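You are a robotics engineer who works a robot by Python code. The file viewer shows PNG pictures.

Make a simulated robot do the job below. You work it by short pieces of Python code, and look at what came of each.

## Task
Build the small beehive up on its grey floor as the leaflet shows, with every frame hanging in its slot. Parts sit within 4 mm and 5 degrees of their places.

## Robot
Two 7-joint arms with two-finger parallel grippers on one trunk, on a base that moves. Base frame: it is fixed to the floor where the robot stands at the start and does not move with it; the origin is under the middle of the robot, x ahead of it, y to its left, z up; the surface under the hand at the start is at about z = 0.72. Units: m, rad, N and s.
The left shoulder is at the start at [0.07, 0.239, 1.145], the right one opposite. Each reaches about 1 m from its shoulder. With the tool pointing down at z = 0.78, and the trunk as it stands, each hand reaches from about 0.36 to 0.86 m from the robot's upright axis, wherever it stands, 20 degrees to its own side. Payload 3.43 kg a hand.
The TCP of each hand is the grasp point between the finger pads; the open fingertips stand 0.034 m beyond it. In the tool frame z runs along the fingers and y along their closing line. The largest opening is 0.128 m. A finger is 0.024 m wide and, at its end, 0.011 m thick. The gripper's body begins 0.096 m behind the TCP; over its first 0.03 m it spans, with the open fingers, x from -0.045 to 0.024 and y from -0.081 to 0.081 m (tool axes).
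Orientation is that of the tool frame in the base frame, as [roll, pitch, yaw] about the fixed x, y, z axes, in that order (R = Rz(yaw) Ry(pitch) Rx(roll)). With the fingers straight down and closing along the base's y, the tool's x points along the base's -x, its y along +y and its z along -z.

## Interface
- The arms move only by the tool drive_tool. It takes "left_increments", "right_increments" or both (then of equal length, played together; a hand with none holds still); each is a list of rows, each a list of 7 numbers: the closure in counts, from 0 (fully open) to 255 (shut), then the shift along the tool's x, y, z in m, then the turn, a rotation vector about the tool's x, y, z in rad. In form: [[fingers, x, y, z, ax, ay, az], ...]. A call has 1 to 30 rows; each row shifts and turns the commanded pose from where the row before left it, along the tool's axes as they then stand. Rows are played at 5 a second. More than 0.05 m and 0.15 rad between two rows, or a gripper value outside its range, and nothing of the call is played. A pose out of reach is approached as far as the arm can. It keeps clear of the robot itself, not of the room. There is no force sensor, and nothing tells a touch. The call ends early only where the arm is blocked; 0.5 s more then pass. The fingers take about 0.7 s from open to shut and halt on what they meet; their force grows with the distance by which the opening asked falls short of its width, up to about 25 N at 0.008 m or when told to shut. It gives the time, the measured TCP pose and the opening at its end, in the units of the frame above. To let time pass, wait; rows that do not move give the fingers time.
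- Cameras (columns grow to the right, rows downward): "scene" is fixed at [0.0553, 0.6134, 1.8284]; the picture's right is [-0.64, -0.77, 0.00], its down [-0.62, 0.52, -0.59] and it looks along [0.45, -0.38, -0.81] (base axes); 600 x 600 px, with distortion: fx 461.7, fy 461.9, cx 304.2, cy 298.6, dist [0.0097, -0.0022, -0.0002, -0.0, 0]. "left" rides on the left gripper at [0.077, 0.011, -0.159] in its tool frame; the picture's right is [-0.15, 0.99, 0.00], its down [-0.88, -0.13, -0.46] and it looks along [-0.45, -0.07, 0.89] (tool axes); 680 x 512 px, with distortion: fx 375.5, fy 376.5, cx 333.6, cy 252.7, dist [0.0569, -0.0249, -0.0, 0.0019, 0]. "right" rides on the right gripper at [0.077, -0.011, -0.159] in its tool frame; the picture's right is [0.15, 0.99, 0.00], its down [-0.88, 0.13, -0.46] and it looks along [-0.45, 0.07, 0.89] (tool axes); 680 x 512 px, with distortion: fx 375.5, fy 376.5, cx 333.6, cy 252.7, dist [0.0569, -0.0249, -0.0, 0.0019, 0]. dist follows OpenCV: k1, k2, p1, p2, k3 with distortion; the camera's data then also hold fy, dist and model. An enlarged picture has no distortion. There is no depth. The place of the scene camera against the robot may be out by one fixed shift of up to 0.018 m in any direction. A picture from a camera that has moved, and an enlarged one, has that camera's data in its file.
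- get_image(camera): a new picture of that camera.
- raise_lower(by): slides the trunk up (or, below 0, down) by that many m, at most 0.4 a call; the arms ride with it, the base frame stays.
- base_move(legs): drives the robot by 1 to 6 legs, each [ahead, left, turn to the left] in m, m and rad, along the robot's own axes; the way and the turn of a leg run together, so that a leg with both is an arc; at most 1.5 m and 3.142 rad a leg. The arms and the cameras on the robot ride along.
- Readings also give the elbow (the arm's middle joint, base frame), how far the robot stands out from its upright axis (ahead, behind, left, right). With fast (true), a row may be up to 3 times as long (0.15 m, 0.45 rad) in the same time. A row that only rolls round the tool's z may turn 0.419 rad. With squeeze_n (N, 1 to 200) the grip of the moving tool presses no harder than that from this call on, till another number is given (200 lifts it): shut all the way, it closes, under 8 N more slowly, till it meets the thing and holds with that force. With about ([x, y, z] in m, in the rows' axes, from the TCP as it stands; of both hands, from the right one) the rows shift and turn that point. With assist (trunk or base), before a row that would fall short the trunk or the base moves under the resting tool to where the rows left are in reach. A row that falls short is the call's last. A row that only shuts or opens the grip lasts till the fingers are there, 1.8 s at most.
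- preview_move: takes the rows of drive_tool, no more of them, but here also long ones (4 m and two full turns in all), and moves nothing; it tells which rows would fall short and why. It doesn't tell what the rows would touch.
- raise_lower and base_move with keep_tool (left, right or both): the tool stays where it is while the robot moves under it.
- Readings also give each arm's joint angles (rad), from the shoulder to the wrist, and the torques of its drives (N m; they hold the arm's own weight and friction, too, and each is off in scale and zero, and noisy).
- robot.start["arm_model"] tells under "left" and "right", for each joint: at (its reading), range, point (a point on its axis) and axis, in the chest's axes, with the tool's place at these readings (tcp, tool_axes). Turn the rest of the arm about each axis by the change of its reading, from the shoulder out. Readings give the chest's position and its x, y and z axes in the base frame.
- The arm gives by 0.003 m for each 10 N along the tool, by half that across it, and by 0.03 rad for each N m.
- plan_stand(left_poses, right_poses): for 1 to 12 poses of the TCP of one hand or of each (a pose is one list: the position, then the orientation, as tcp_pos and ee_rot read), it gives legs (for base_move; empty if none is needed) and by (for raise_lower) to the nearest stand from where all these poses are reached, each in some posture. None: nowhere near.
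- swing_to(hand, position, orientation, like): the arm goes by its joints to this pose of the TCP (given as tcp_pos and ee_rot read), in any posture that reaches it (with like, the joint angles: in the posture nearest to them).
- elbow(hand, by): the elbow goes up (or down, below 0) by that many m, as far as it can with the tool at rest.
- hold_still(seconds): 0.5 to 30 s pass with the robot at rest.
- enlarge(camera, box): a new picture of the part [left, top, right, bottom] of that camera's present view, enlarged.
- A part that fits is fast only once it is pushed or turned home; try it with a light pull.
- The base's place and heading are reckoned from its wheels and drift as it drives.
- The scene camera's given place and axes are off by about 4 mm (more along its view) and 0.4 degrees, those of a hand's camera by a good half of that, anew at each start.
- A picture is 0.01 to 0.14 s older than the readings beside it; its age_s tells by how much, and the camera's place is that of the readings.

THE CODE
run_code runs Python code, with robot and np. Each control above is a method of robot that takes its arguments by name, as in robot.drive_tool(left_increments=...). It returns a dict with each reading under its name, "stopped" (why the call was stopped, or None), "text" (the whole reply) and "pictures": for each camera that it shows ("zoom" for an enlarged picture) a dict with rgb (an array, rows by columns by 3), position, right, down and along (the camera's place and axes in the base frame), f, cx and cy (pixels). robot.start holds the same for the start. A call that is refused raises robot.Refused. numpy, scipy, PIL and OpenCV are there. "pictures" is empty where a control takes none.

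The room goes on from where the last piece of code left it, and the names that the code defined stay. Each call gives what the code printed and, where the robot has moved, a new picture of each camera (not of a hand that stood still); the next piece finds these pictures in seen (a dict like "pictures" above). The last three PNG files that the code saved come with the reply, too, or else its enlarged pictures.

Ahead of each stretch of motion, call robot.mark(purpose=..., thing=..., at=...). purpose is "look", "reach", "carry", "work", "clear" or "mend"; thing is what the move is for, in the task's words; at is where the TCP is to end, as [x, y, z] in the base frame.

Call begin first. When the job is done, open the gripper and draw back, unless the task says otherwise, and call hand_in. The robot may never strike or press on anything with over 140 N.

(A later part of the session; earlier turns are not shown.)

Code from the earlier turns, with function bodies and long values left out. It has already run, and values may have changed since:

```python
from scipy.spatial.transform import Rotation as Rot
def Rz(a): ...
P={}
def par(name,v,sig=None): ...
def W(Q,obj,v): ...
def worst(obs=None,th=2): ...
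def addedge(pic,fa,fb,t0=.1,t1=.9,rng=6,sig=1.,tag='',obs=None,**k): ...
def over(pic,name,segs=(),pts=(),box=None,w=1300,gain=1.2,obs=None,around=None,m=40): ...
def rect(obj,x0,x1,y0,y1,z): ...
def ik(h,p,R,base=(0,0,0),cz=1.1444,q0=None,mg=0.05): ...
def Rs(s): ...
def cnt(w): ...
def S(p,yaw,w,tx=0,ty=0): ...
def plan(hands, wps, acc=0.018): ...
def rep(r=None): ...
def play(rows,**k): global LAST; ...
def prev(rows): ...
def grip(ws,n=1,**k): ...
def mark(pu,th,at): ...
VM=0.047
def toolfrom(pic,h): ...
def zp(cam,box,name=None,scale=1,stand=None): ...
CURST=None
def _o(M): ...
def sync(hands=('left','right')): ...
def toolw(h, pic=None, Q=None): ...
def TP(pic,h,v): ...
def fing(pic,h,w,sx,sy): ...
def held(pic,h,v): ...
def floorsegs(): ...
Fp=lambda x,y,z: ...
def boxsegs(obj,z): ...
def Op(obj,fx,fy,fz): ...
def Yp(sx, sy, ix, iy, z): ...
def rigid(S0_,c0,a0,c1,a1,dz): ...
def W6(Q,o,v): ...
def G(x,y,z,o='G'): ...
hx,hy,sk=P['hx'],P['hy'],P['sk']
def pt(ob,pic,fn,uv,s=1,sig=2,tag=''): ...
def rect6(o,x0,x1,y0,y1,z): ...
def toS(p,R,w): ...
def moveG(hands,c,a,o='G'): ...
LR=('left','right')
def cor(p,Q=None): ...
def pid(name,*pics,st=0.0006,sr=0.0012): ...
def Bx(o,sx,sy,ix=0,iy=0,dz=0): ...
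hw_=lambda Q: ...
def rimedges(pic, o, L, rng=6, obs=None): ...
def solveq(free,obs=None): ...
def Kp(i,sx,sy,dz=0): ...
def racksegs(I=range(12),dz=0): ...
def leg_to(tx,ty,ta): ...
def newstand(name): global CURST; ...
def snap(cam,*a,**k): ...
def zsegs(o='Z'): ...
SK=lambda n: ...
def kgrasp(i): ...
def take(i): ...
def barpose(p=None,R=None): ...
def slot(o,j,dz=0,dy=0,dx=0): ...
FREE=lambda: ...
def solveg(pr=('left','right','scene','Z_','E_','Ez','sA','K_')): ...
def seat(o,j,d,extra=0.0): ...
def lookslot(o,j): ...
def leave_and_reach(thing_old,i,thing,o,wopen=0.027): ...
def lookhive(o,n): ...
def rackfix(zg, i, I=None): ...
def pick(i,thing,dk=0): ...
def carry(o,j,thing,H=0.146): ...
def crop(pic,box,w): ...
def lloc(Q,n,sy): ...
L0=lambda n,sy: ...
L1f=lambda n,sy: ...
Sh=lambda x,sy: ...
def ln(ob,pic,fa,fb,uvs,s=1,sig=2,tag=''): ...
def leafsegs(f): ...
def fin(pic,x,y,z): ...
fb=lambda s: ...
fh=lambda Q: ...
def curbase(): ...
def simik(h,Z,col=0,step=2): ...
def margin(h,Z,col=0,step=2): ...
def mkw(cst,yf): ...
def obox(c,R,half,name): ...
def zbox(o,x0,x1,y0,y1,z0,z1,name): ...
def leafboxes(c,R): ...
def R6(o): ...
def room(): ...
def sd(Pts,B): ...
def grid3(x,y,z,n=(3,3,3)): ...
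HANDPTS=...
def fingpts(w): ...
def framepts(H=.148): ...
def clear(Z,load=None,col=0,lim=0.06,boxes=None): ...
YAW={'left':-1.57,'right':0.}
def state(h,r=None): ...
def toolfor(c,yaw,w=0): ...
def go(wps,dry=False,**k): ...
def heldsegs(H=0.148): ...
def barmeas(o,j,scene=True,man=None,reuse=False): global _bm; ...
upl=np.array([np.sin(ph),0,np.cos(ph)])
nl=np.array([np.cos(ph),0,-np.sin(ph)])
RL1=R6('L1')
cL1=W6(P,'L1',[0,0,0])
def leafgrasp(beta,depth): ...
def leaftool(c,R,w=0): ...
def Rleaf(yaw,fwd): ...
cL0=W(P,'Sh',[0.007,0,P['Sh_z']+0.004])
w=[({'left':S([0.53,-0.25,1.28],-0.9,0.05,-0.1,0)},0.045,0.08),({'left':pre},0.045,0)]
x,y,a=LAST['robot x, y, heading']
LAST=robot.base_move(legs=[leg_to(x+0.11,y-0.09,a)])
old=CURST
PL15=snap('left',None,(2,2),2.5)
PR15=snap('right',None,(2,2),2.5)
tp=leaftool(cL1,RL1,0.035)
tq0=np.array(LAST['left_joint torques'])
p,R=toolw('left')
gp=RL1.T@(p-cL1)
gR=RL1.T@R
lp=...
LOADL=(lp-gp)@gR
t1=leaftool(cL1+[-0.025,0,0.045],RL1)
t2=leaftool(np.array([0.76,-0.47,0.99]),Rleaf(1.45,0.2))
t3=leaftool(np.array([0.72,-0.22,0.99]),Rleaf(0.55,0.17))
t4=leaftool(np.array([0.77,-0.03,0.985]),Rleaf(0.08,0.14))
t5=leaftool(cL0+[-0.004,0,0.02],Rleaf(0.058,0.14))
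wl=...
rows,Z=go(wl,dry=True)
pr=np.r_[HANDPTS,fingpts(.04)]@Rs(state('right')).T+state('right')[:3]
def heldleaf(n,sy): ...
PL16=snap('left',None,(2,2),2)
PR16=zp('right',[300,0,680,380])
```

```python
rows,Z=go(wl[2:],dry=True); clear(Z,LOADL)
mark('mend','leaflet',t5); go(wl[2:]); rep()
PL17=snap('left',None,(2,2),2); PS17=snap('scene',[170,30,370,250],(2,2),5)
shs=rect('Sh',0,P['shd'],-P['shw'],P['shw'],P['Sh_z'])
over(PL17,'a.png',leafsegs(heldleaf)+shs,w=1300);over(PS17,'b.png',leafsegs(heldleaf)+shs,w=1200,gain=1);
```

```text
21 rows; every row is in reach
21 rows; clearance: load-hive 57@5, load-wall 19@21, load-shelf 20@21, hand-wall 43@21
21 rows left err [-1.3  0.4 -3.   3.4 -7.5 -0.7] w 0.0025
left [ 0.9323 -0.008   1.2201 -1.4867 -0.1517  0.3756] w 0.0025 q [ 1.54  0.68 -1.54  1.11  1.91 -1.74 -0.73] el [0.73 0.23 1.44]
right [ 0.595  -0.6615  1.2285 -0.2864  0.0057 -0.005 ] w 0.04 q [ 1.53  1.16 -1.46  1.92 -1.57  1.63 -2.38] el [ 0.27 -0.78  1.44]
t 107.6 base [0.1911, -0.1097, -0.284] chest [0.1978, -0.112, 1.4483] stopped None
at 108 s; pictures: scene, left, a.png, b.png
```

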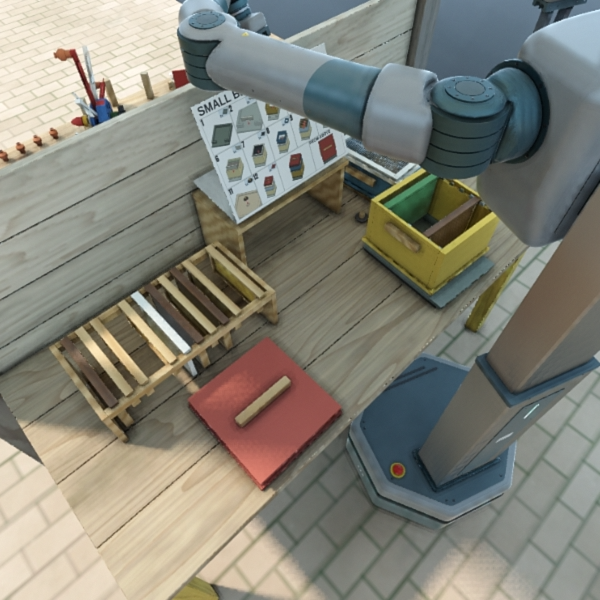

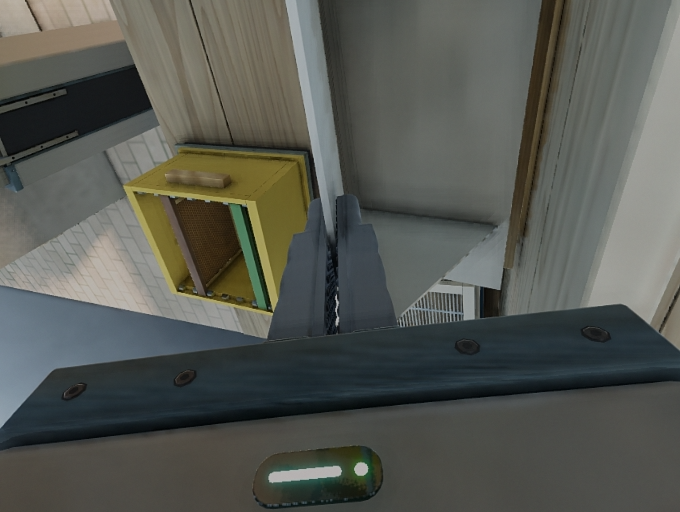

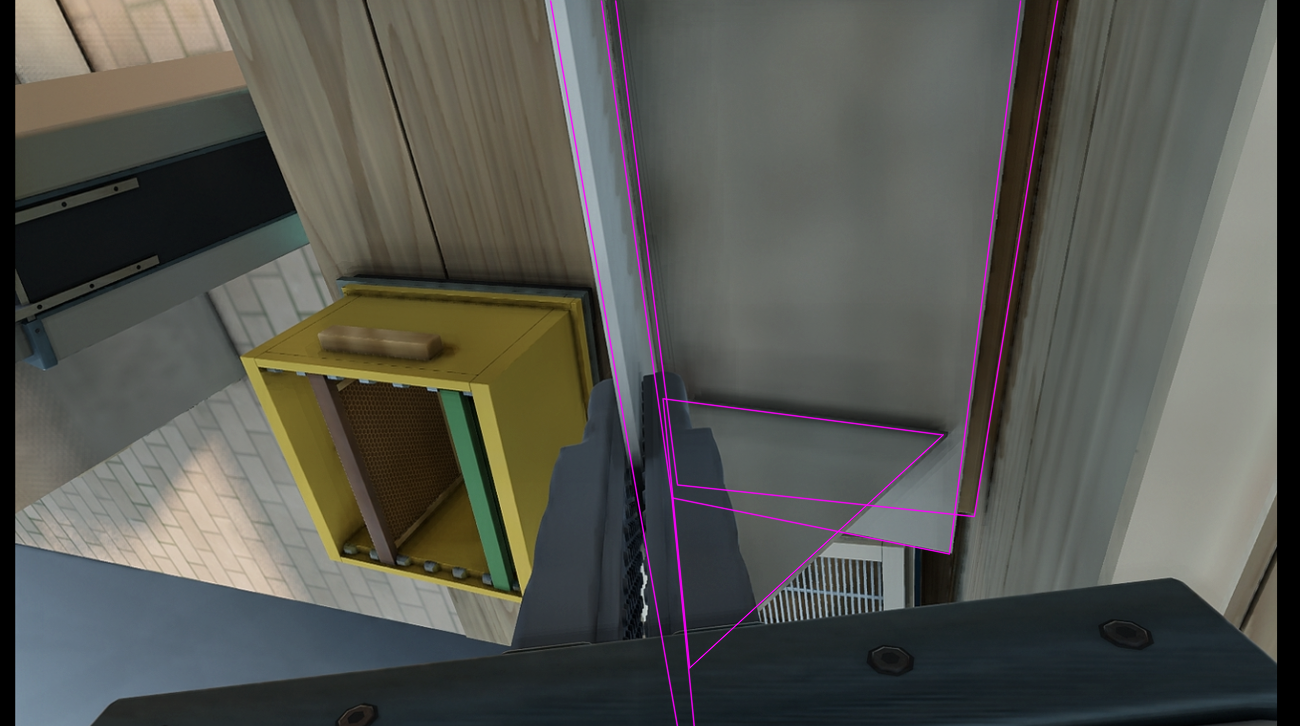

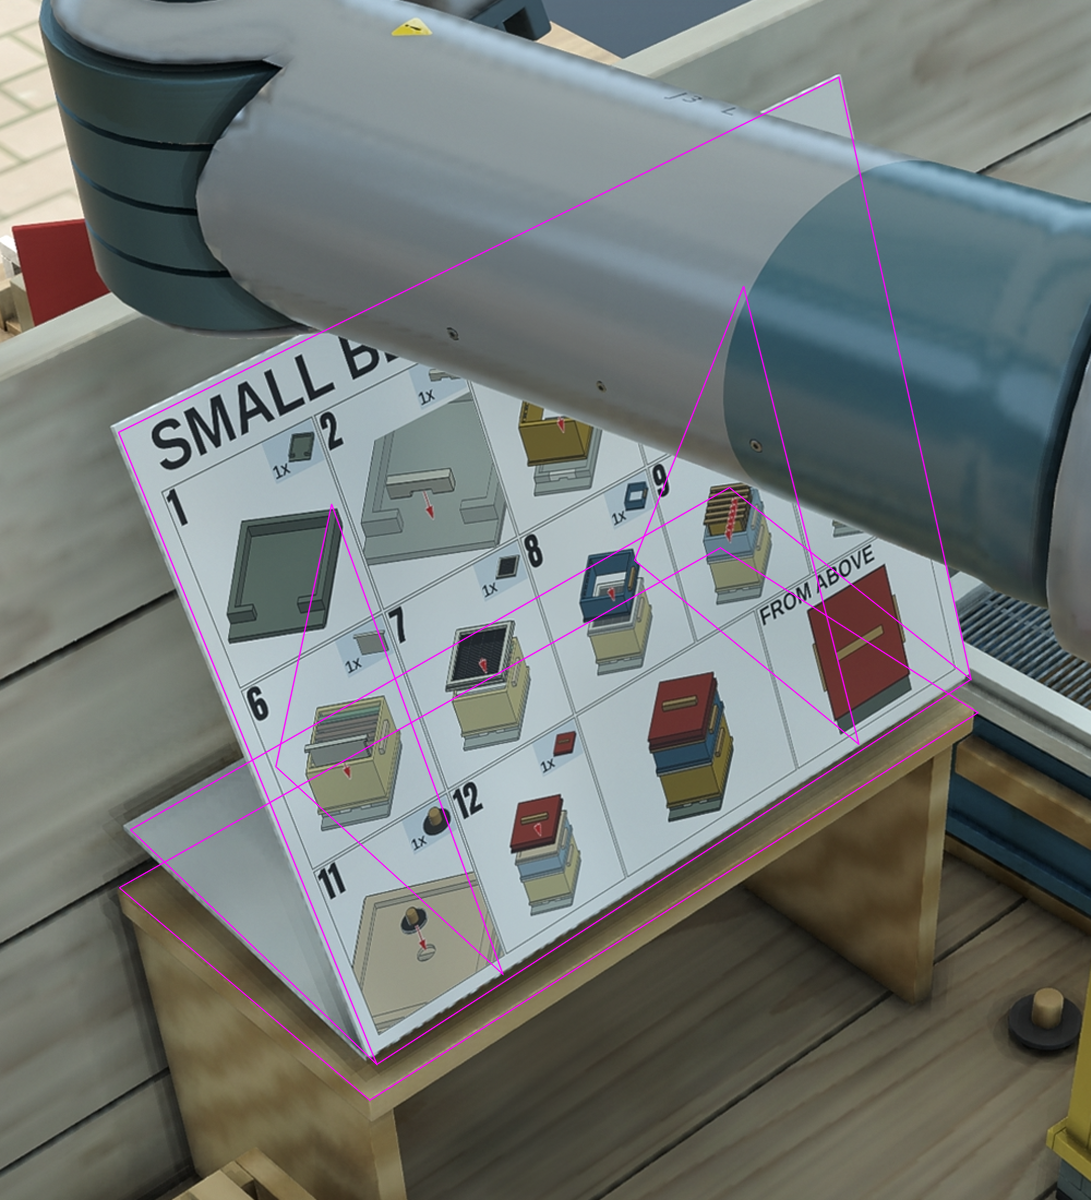

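```python
t6=leaftool(cL0+[-0.001,-0.002,-0.0005],Rleaf(0.06,0.09))
w=[({'left':t6},0.008,0)]; rows,Z=go(w,dry=True); clear(Z,LOADL)
mark('mend','leaflet',t6); go(w); print(np.array(LAST['left_joint torques']))
play({'left':[[cnt(x),0,0,0,0,0,0] for x in(0.012,0.024,0.036,0.048,0.062,0.078)]}); sync(['left']); print(LAST['left_grip_width'])
PL18=snap('left',None,(2,2),2); PS18=snap('scene',[170,30,370,250],(2,2),5)
over(PL18,'a.png',leafsegs(L0),w=1300);over(PS18,'b.png',leafsegs(L0),w=1200,gain=1);
```

```text
4 rows; every row is in reach
4 rows; clearance: hand-wall 11@4, load-shelf -0@4, load-wall 14@4, fingers-wall 41@4
4 rows left err [ 1.4 -0.   2.  -2.7  2.1 -4.4] w 0.0025
[30.15 -0.61  7.27 -0.13  0.65 -0.65  0.08]
0.0783
at 111 s; pictures: scene, left, a.png, b.png
```

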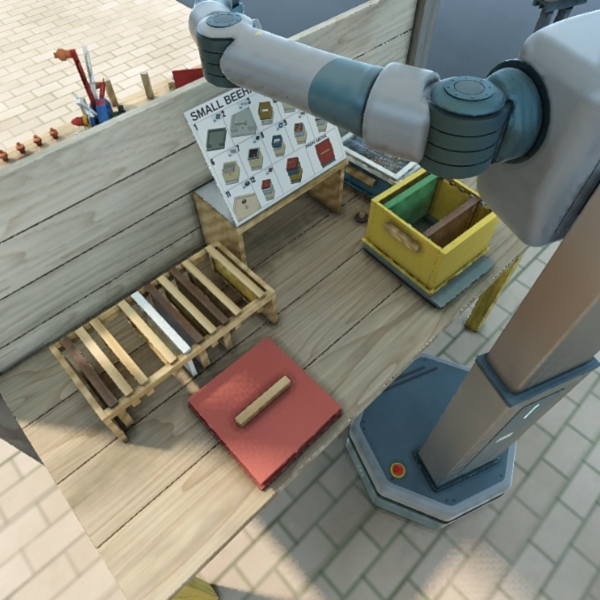

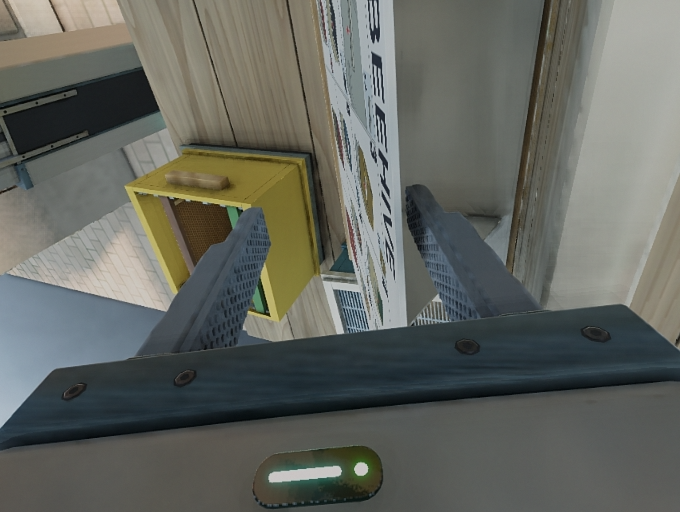

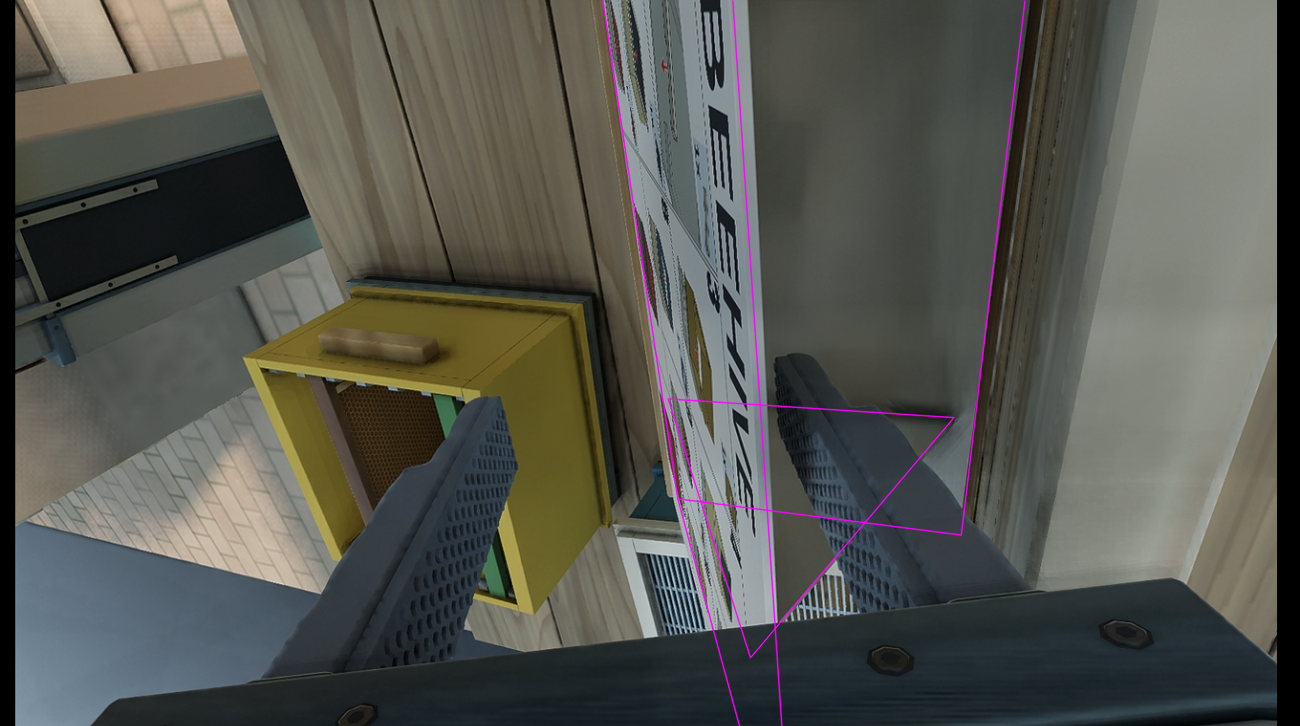

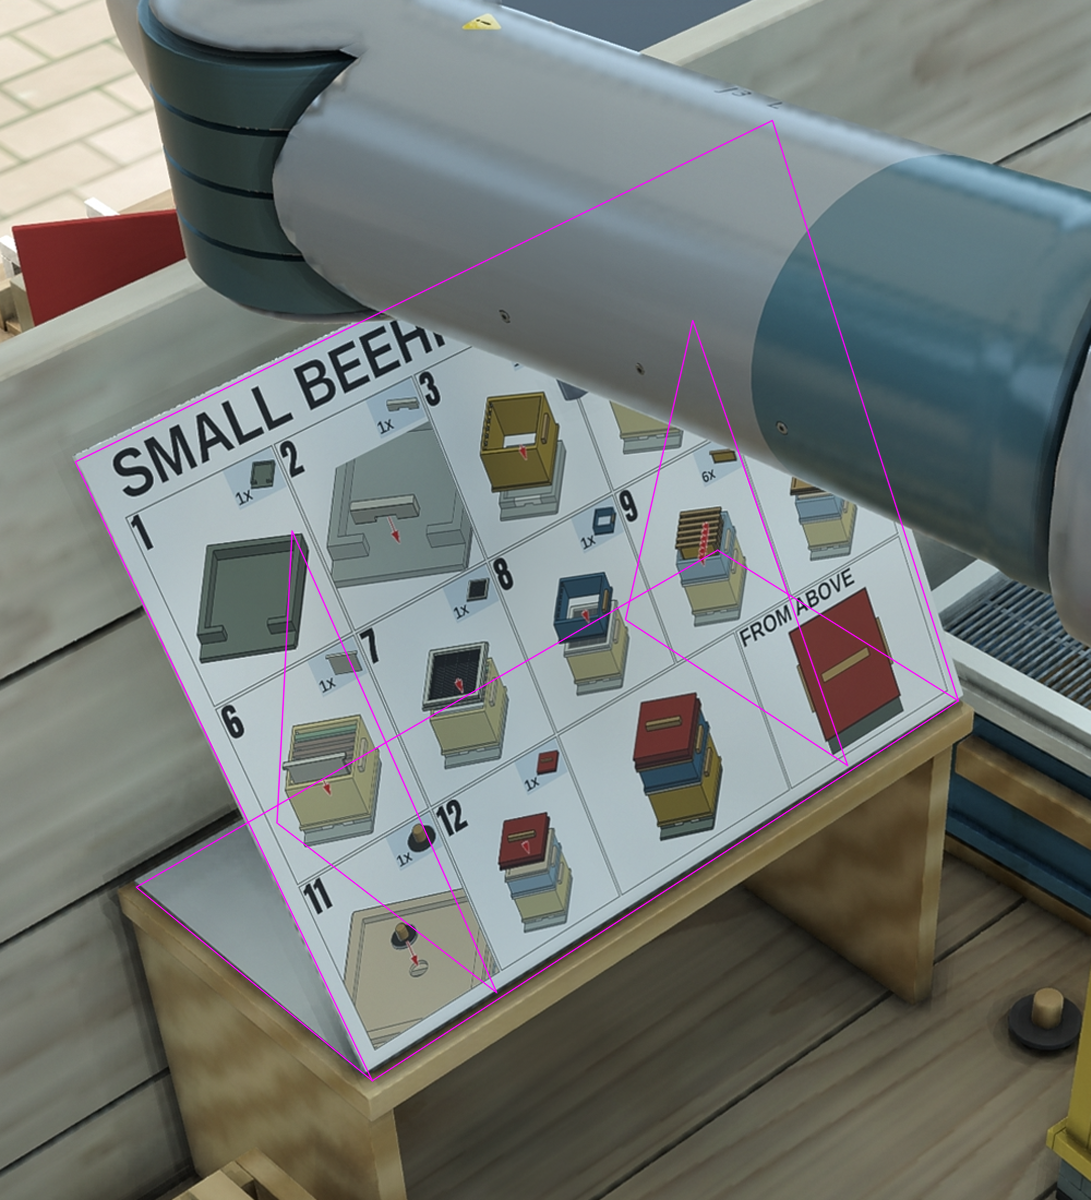

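```python
LEAF=leafboxes(W(P,'L0',[0,0,P['Sh_z']+.004]),Rz(P['L0_a']))
s0=state('left'); zt_=Rs(s0)[:,2]
w=[({'left':S(s0[:3]-zt_*0.065,s0[3],0.078,*s0[4:6])},0.02,0.02),({'left':S(s0[:3]-zt_*0.065+[0,0,0.055],s0[3],0.07,s0[4]*.7,s0[5]*.7)},0.03,0.03),({'left':S([0.85,0.1,1.31],-0.9,0.04)},VM,0.08),({'left':S([0.80,0.32,1.20],0.06,0.028)},VM,0)]
rows,Z=go(w,dry=True); clear(Z); clear(Z[4:]); print(margin('left',Z))
```

```text
18 rows; every row is in reach
18 rows; clearance: hand-wall 12@0, fingers-leaflet 8@3, fingers-wall 11@0
14 rows; clearance: fingers-leaflet 23@0, fingers-wall 17@0
(np.float64(0.09), np.float64(0.0), np.float64(1.43), array([ 1.62,  1.49, -1.67,  1.83,  1.57, -1.53,  0.68]))
at 111 s; pictures: scene
```

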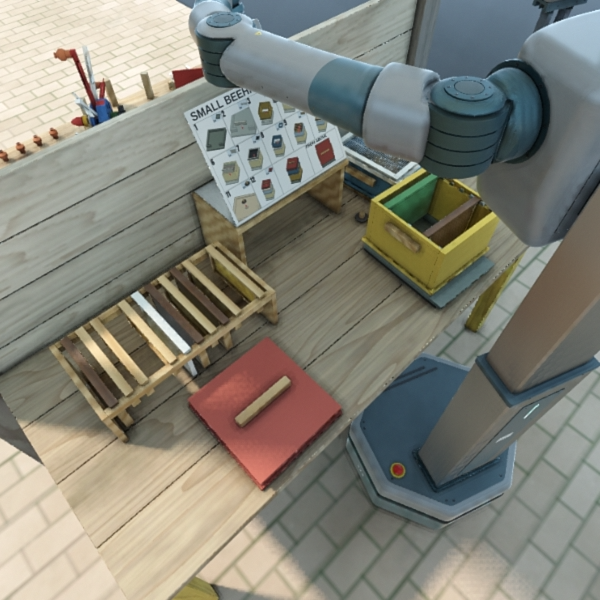

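```python
mark('clear','leaflet',w[-1][0]['left']); go(w)
mark('reach','brown frame',kgrasp(3))
LAST=robot.base_move(legs=[leg_to(0.088,-0.02,-0.295)]); newstand('sC')
for k in 'xya': par('sC_'+k,P['sA_'+k],0.006 if k!='a' else 0.01)
LAST=robot.raise_lower(by=-0.165); sync(); rep()
PL19=snap('left',None,(2,2),2.5); PR19=snap('right',[340,0,680,380],(1,2),2.5); PS19=snap('scene',[350,150,510,310],(2,2),6)
over(PL19,'a.png',racksegs(),w=1500);over(PR19,'b.png',zsegs(),w=1000);over(PS19,'c.png',zsegs(),w=1000,gain=1);
```

```text
18 rows left err [-2.4  0.3  1.8  3.9 -3.2 -4.1] w 0.0282
left [ 0.6981  0.4048  1.0375  0.0548 -0.0007 -0.0006] w 0.0282 q [ 1.52  1.53 -1.56  1.86  1.56 -1.53  0.69] el [0.4  0.58 1.28]
right [ 0.4876 -0.5747  1.0644 -0.2944  0.0039 -0.0069] w 0.04 q [ 1.52  1.16 -1.46  1.92 -1.57  1.62 -2.39] el [ 0.17 -0.69  1.28]
t 120.5 base [0.09, -0.0204, -0.298] chest [0.0924, -0.0218, 1.2879] stopped None
at 121 s; pictures: scene, right, left, a.png, b.png, c.png
```

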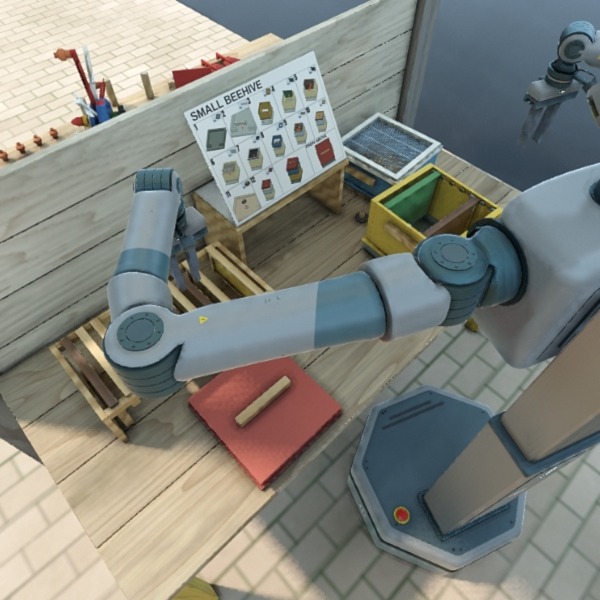

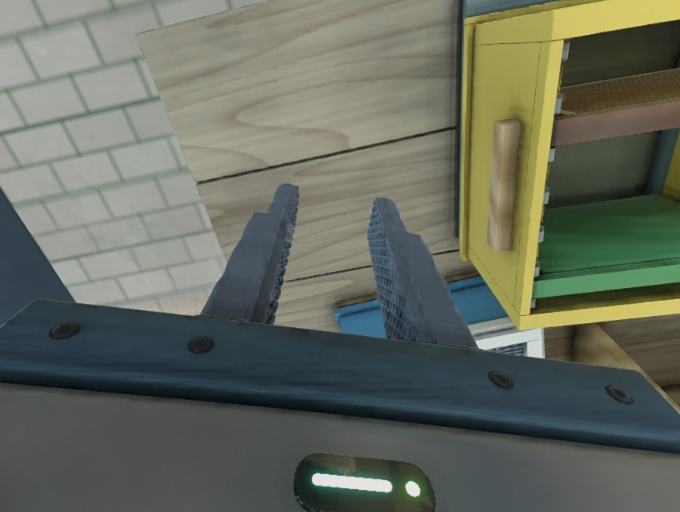

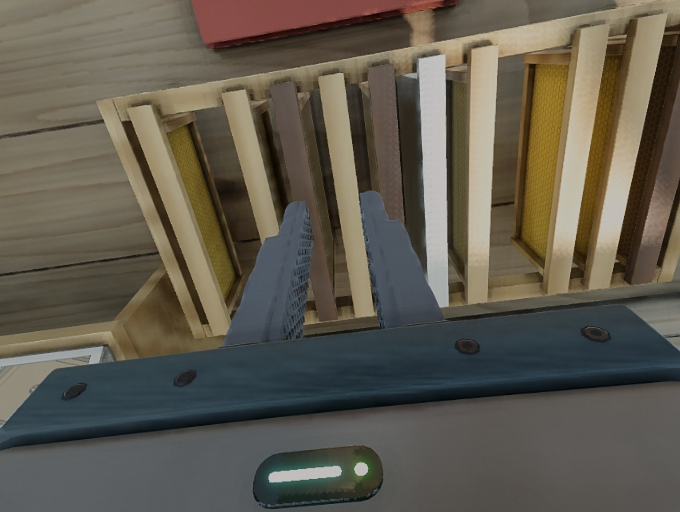

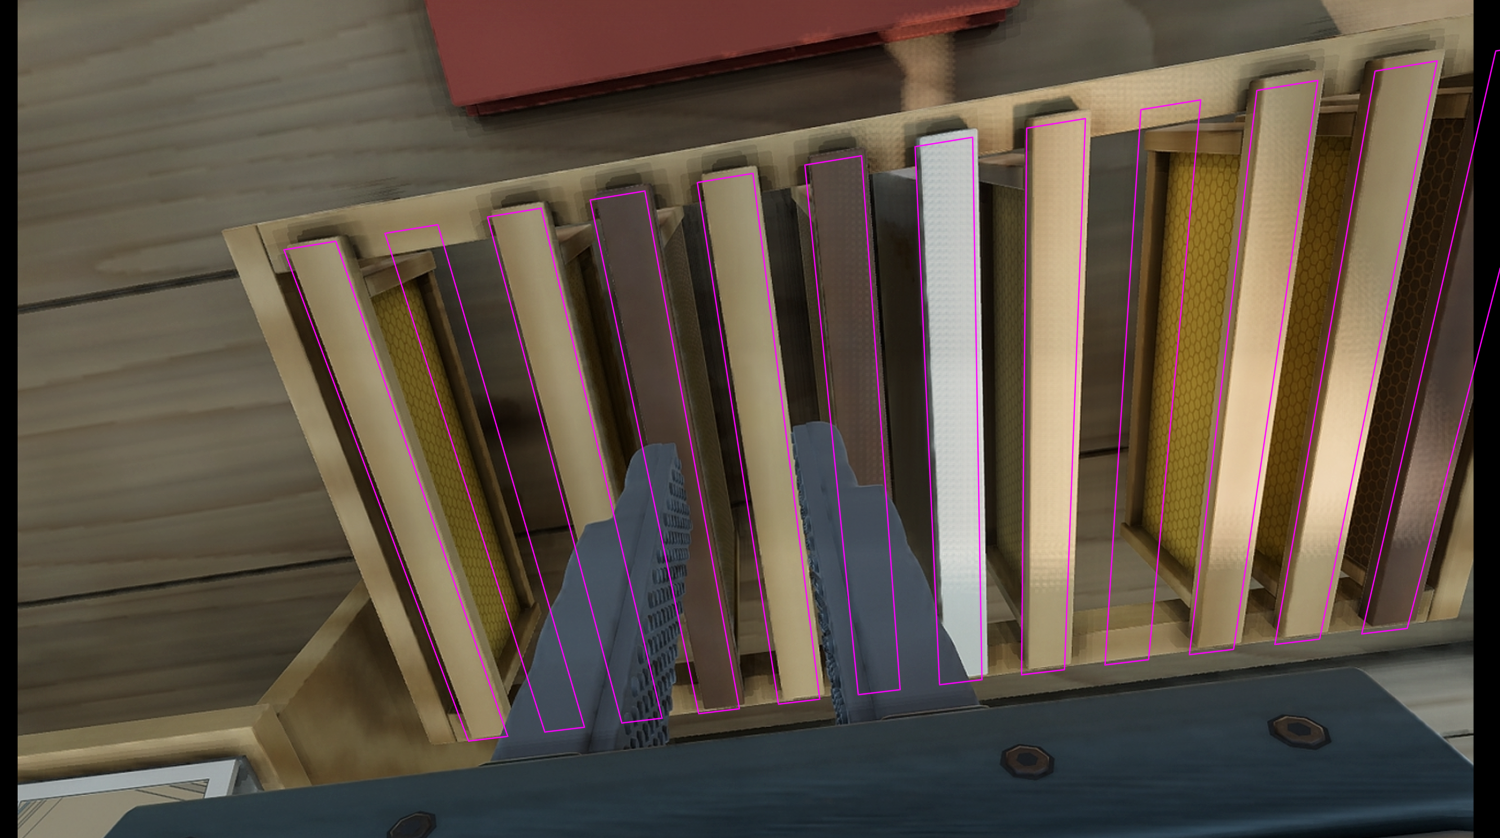

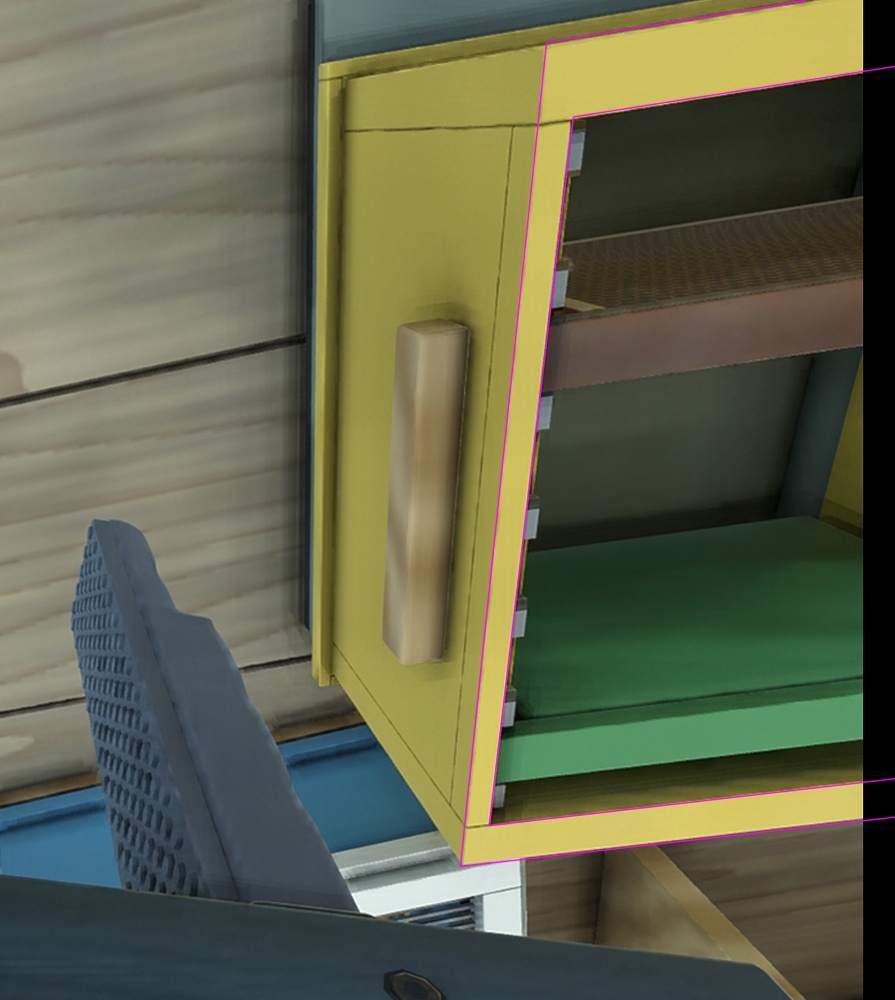

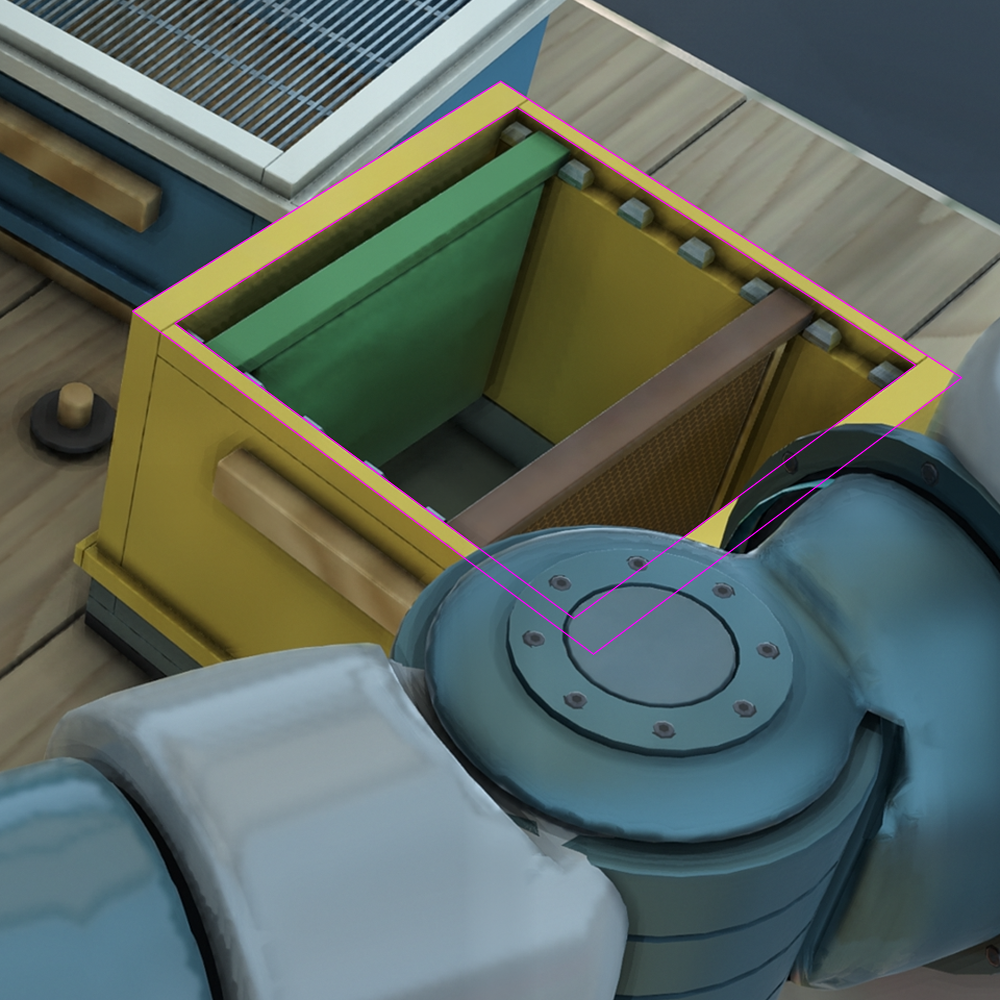

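```python
INRACK=[0,2,3,4,5,6,7,9,10,11]
def rackedges(pic,L,rng,ob):
    for i,what,t1 in L:
        if 'l' in what: addedge(pic,Kp(i,-1,-1),Kp(i,1,-1),.05,t1,rng,1,f'K{i}l',ob)
        if 'r' in what: addedge(pic,Kp(i,-1,1),Kp(i,1,1),.05,t1,rng,1,f'K{i}r',ob)
        if 'n' in what: addedge(pic,Kp(i,-1,-1),Kp(i,-1,1),.25,.75,rng,1.2,f'K{i}n',ob,n=7)
        if 'f' in what: addedge(pic,Kp(i,1,-1),Kp(i,1,1),.25,.75,rng,1.2,f'K{i}f',ob,n=7)
kk=pid('l19',PL19)+pid('r19',PR19); ob=[]; s=1500/PL19['rgb'].shape[1]
for uv,i,sx,sy in[((920,137),6,-1,-1),((977,129),6,-1,1),((988,674),6,1,1),((783,701),4,1,-1),((291,244),0,-1,-1),((1090,111),7,-1,1),((1322,72),9,-1,1)]: pt(ob,PL19,Kp(i,sx,sy),uv,s,3,f'c{i}')
rimedges(PR19,'Z',[('R','o',.1,.9),('R','i',.1,.9),('F','i',.05,.35),('B','o',.05,.55),('B','i',.05,.55)],6,ob)
solveq(SK('sC')+kk,ob)
rackedges(PL19,[(0,'ln',.9),(2,'ln',.4),(3,'lnf',.3),(4,'lnf',.9),(5,'n',.3),(6,'rn',.9),(7,'rnf',.9),(9,'rnf',.9),(10,'rn',.9)],4,ob)
solveq(SK('sC')+kk,ob); worst(ob); print({k:round(P[k]*1000,1) for k in kk})
def carryplan(o,j,H=0.148,c0=None):
    c0=barpose()[0] if c0 is None else c0; ya=P[o+'_a']-np.pi/2; up=H+0.045; tgt=slot(o,j,up); ka=P['K_a']
    z1=P['K_z']+H+0.07; m=np.array([0.61,min(c0[1]-0.06,0.30),max(z1+0.01,tgt[2]-0.03)]); d=m-tgt; d[2]=0; d/=np.linalg.norm(d)
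    return [({'left':toolfor([c0[0],c0[1],z1],ka)},0.04,0.045),({'left':toolfor(m,ka-0.15-0.8*max(0,c0[1]-0.36))},VM,0.09),({'left':toolfor(tgt+d*0.05,ya+0.05)},VM,0.02),({'left':toolfor(tgt,ya)},0.022,0.02),({'left':toolfor(slot(o,j,H),ya)},0.015,0.005),({'left':toolfor(slot(o,j,0.019),ya)},0.032,0)]
def mind(Z,load,names):
    Zs=np.stack([np.interp(np.arange(0,len(Z)-.99,.25),np.arange(len(Z)),Z[:,k]) for k in range(7)],-1); pts=np.r_[HANDPTS,fingpts(.028)] if load is None else np.r_[HANDPTS,fingpts(.028),load]
    return min(sd(pts@Rs(s_).T+s_[:3],B).min() for s_ in Zs for B in room() if B[3] in names)
OBST=('leaflet','leaflet base','shelf','wall','stack')
def carry(o,j,thing,H=0.148):
    w=carryplan(o,j,H); rows,Z=plan(['left'],w); m=mind(Z,framepts(H),OBST); print('least clearance to leaflet, shelf, wall',round(m,3)); assert m>0.035
    mark('carry',thing,slot(o,j,0.016)); go(w); sync(['right']); print('bar',((barpose()[0]-slot(o,j))*1000).round(1))
g=kgrasp(3); ka=P['K_a']
w=[({'left':S(g+[0,0,0.06],ka,0.028)},0.04,0.025),({'left':S(g+[0,0,0.03],ka,0.028)},0.02,0)]
mark('reach','brown frame',g); go(w); zg=zp('left',[100,0,580,350]); over(zg,'a.png',racksegs(INRACK),w=1000); dk=rackfix(zg,3)
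```

```text
rms 0.45 sC_x=0.0018; sC_y=-0.0003; sC_a=-0.0091
rms 0.6 sC_x=0.0022; sC_y=0.0002; sC_a=-0.0100
left K3f [-0.9  2. ]
{'l19_tx': np.float64(0.0), 'l19_rx': np.float64(-0.1), 'l19_ty': np.float64(-0.1), 'l19_ry': np.float64(0.5), 'l19_tz': np.float64(-0.4), 'l19_rz': np.float64(-0.2), 'r19_tx': np.float64(-0.0), 'r19_rx': np.float64(0.6), 'r19_ty': np.float64(0.1), 'r19_ry': np.float64(-0.8), 'r19_tz': np.float64(0.8), 'r19_rz': np.float64(0.3)}
6 rows left err [-0.1 -0.2 -0.9 -1.7 -0.5  4.1] w 0.0282
bar side offset 0.4
at 122 s; pictures: scene, left, a.png
```

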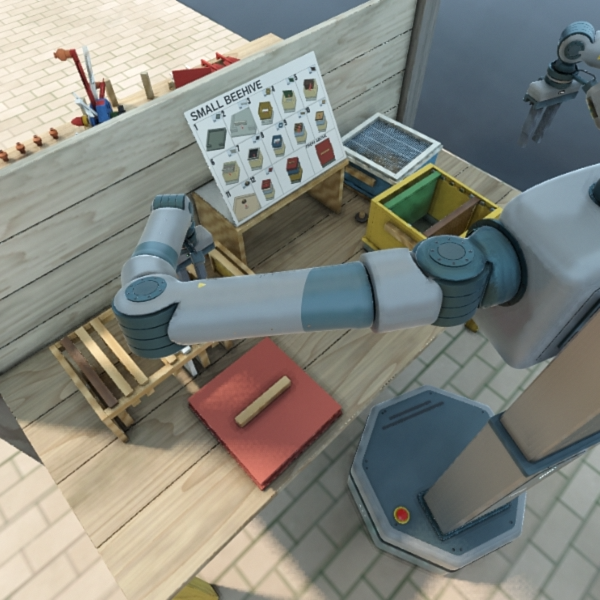

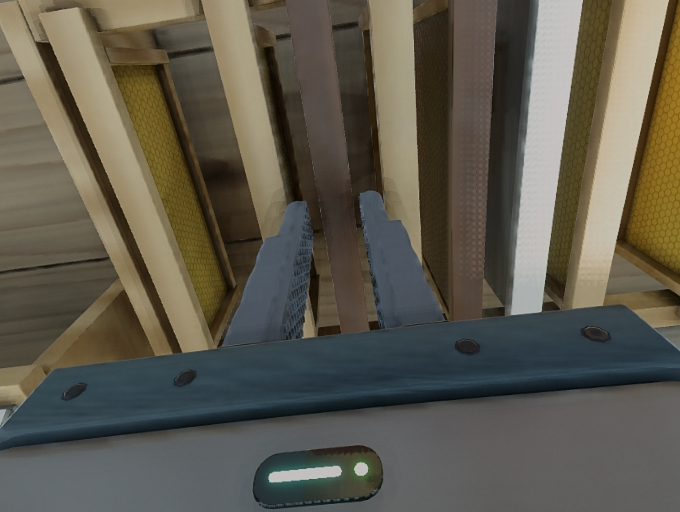

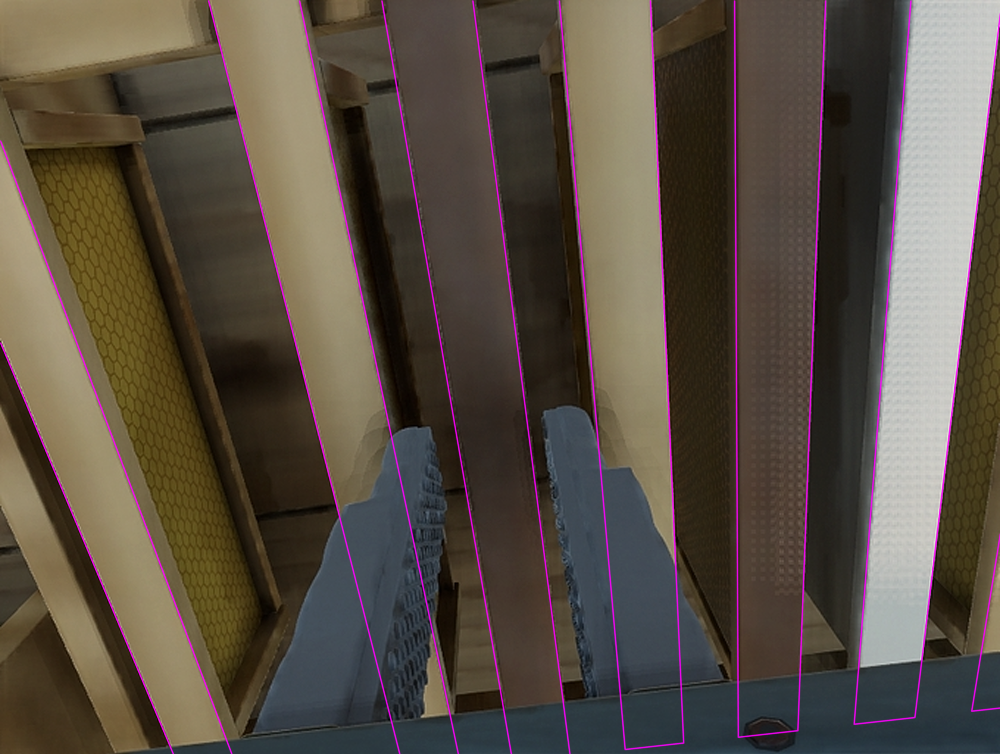

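```python
pick(3,'brown frame',dk); INRACK.remove(3)
rows,Z=go(carryplan('Z',1),dry=True); clear(Z[5:-9],framepts(),lim=0.1)
carry('Z',1,'brown frame'); d=barmeas('Z',1)
```

```text
3 rows left err [ 0.3 -0.5 -0.3 -3.4  2.1 -6.1] w 0.0282
{'left': 0.0196}
in hand [-0.0657 -0.0282 20.2186] pitch -0.005365313755049892
31 rows; every row is in reach
17 rows; clearance: load-rack 18@0, load-hive 40@12
least clearance to leaflet, shelf, wall 0.105
31 rows left err [ 4.1 -1.4 -1.   7.3  3.9 -3. ] w 0.0196
bar [ 4.2 -1.3 18. ]
seen-minus-model [ 0.8 -0.7 -0. ] right end off slot [ 5.8 -1.9 17.5] centre [ 5.  -1.9 18. ]
at 132 s; pictures: scene, left, b.png
```

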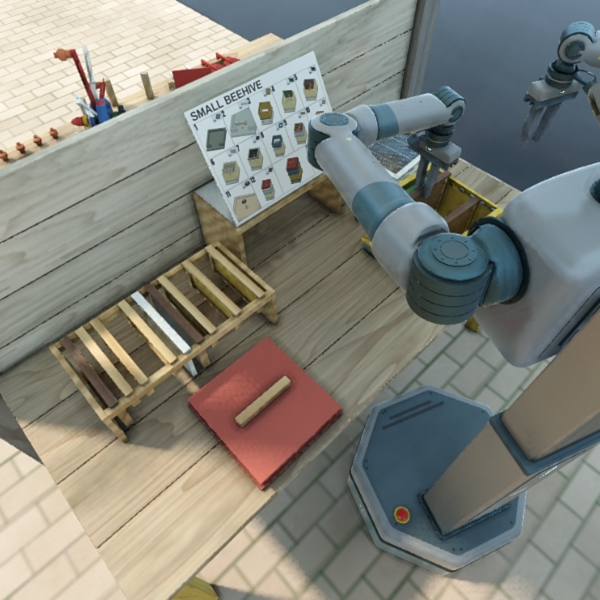

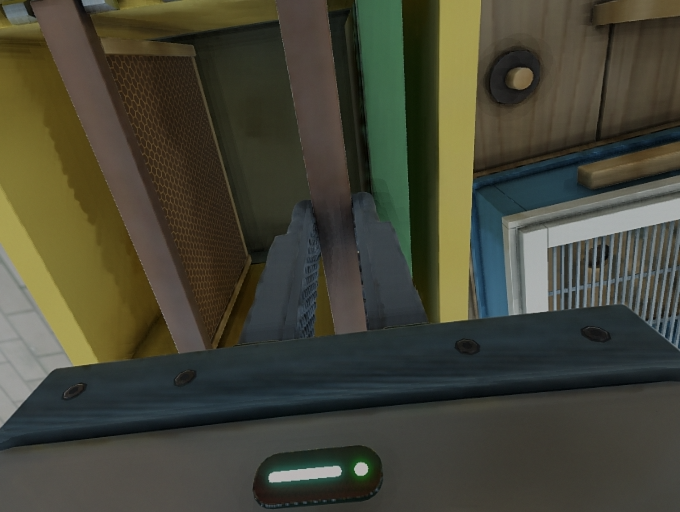

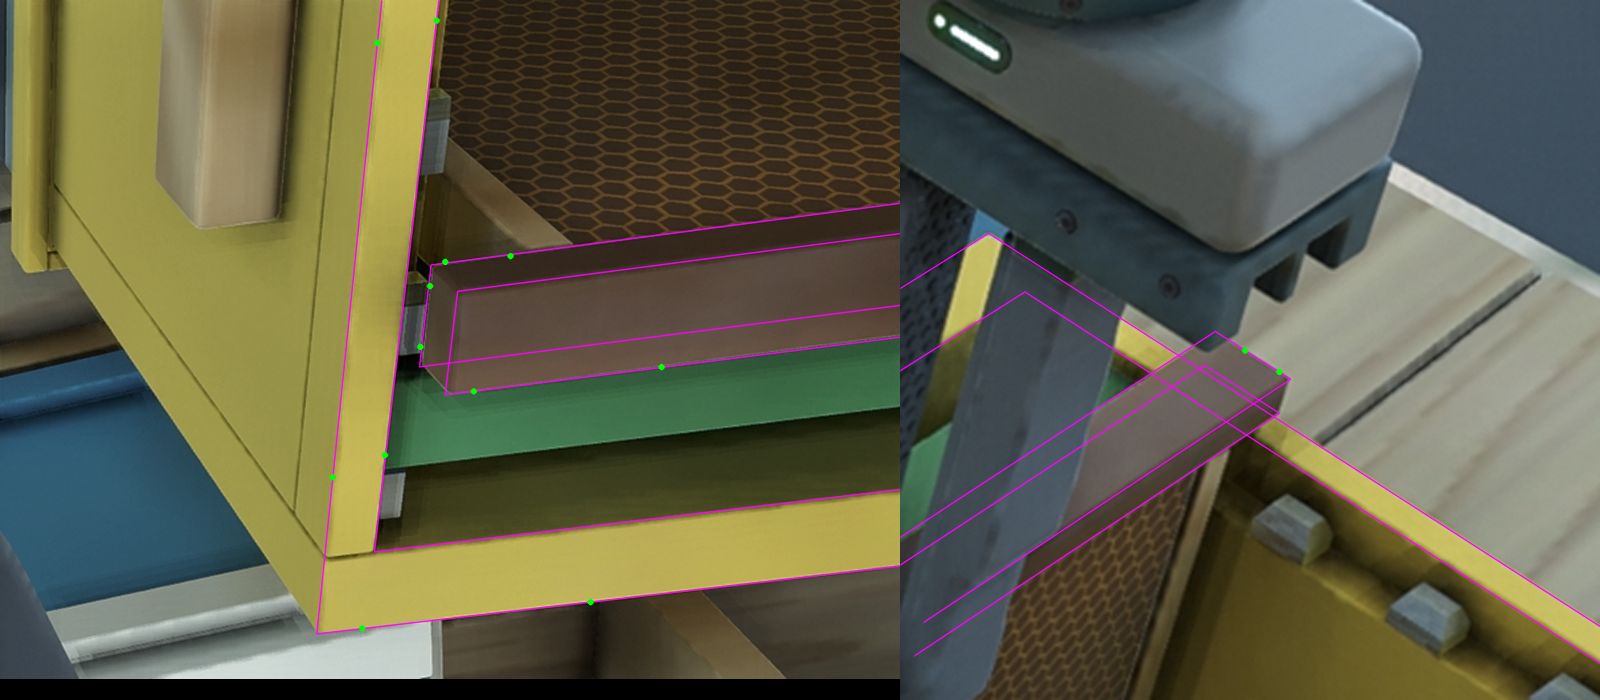

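```python
CMDR={h:toolw(h)[1] for h in LR}; USE='cmd'
_state2=state
def plan2(hands,wps,use):
    global state
    def st(h,r=None):
        s_=_state2(h)
        if use=='cmd':
            t=toS(s_[:3],CMDR[h],s_[6]); t[3]+=2*np.pi*np.round((s_[3]-t[3])/(2*np.pi)); return t
        return s_
    state=st
    try: return plan(hands,wps)
    finally: state=_state2
def go(wps,dry=False,use='cmd',**k):
    hands=[h for h in('left','right') if any(h in w[0] for w in wps)]
    rows,Z=plan2(hands,wps,use)
    if dry: prev(rows); return rows,Z
    try: play(rows,**k)
    finally:
        for i,h in enumerate(hands):
            YAW[h]=Z[-1,7*i+3]
            for r in rows[h]: CMDR[h]=CMDR[h]@Rot.from_rotvec(r[4:]).as_matrix()
        sync(hands)
        for h in hands:
            e=Rot.from_matrix(toolw(h)[1]@CMDR[h].T).as_rotvec(); CMDR[h]=Rot.from_rotvec(e*(0.3 if np.linalg.norm(e)<.03 else 1)).as_matrix()@CMDR[h]
    for i,h in enumerate(hands): print(len(Z)-1,'rows',h,'err',((state(h)[:6]-Z[-1,7*i:7*i+6])*1000).round(1),'w',LAST[h+'_grip_width'])
def seat(o,j,d,extra=0.0):
    ya=P[o+'_a']-np.pi/2; z0=barpose()[0][2]+d[2]-P[o+'_z']
    go([({'left':toolfor(slot(o,j,max(0.0135,z0-0.003))-d,ya)},0.004,0.002),({'left':toolfor(slot(o,j,-0.004-extra)-d,ya)},0.006,0)])
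    print('bar',((barpose()[0]+d-slot(o,j))*1000).round(1))
mark('carry','brown frame',slot('Z',1,0.016)); seat('Z',1,d); lookslot('Z',1); print(LAST['left_joint torques'])
```

```text
5 rows left err [-0.3 -0.   0.2  1.1 -3.1  2.5] w 0.0196
bar [-0.4 -0.1 -3.8]
[27.94, -2.14, 8.84, -0.14, 0.07, -0.09, 0.21]
at 133 s; pictures: scene, left, b.png, c.png
```

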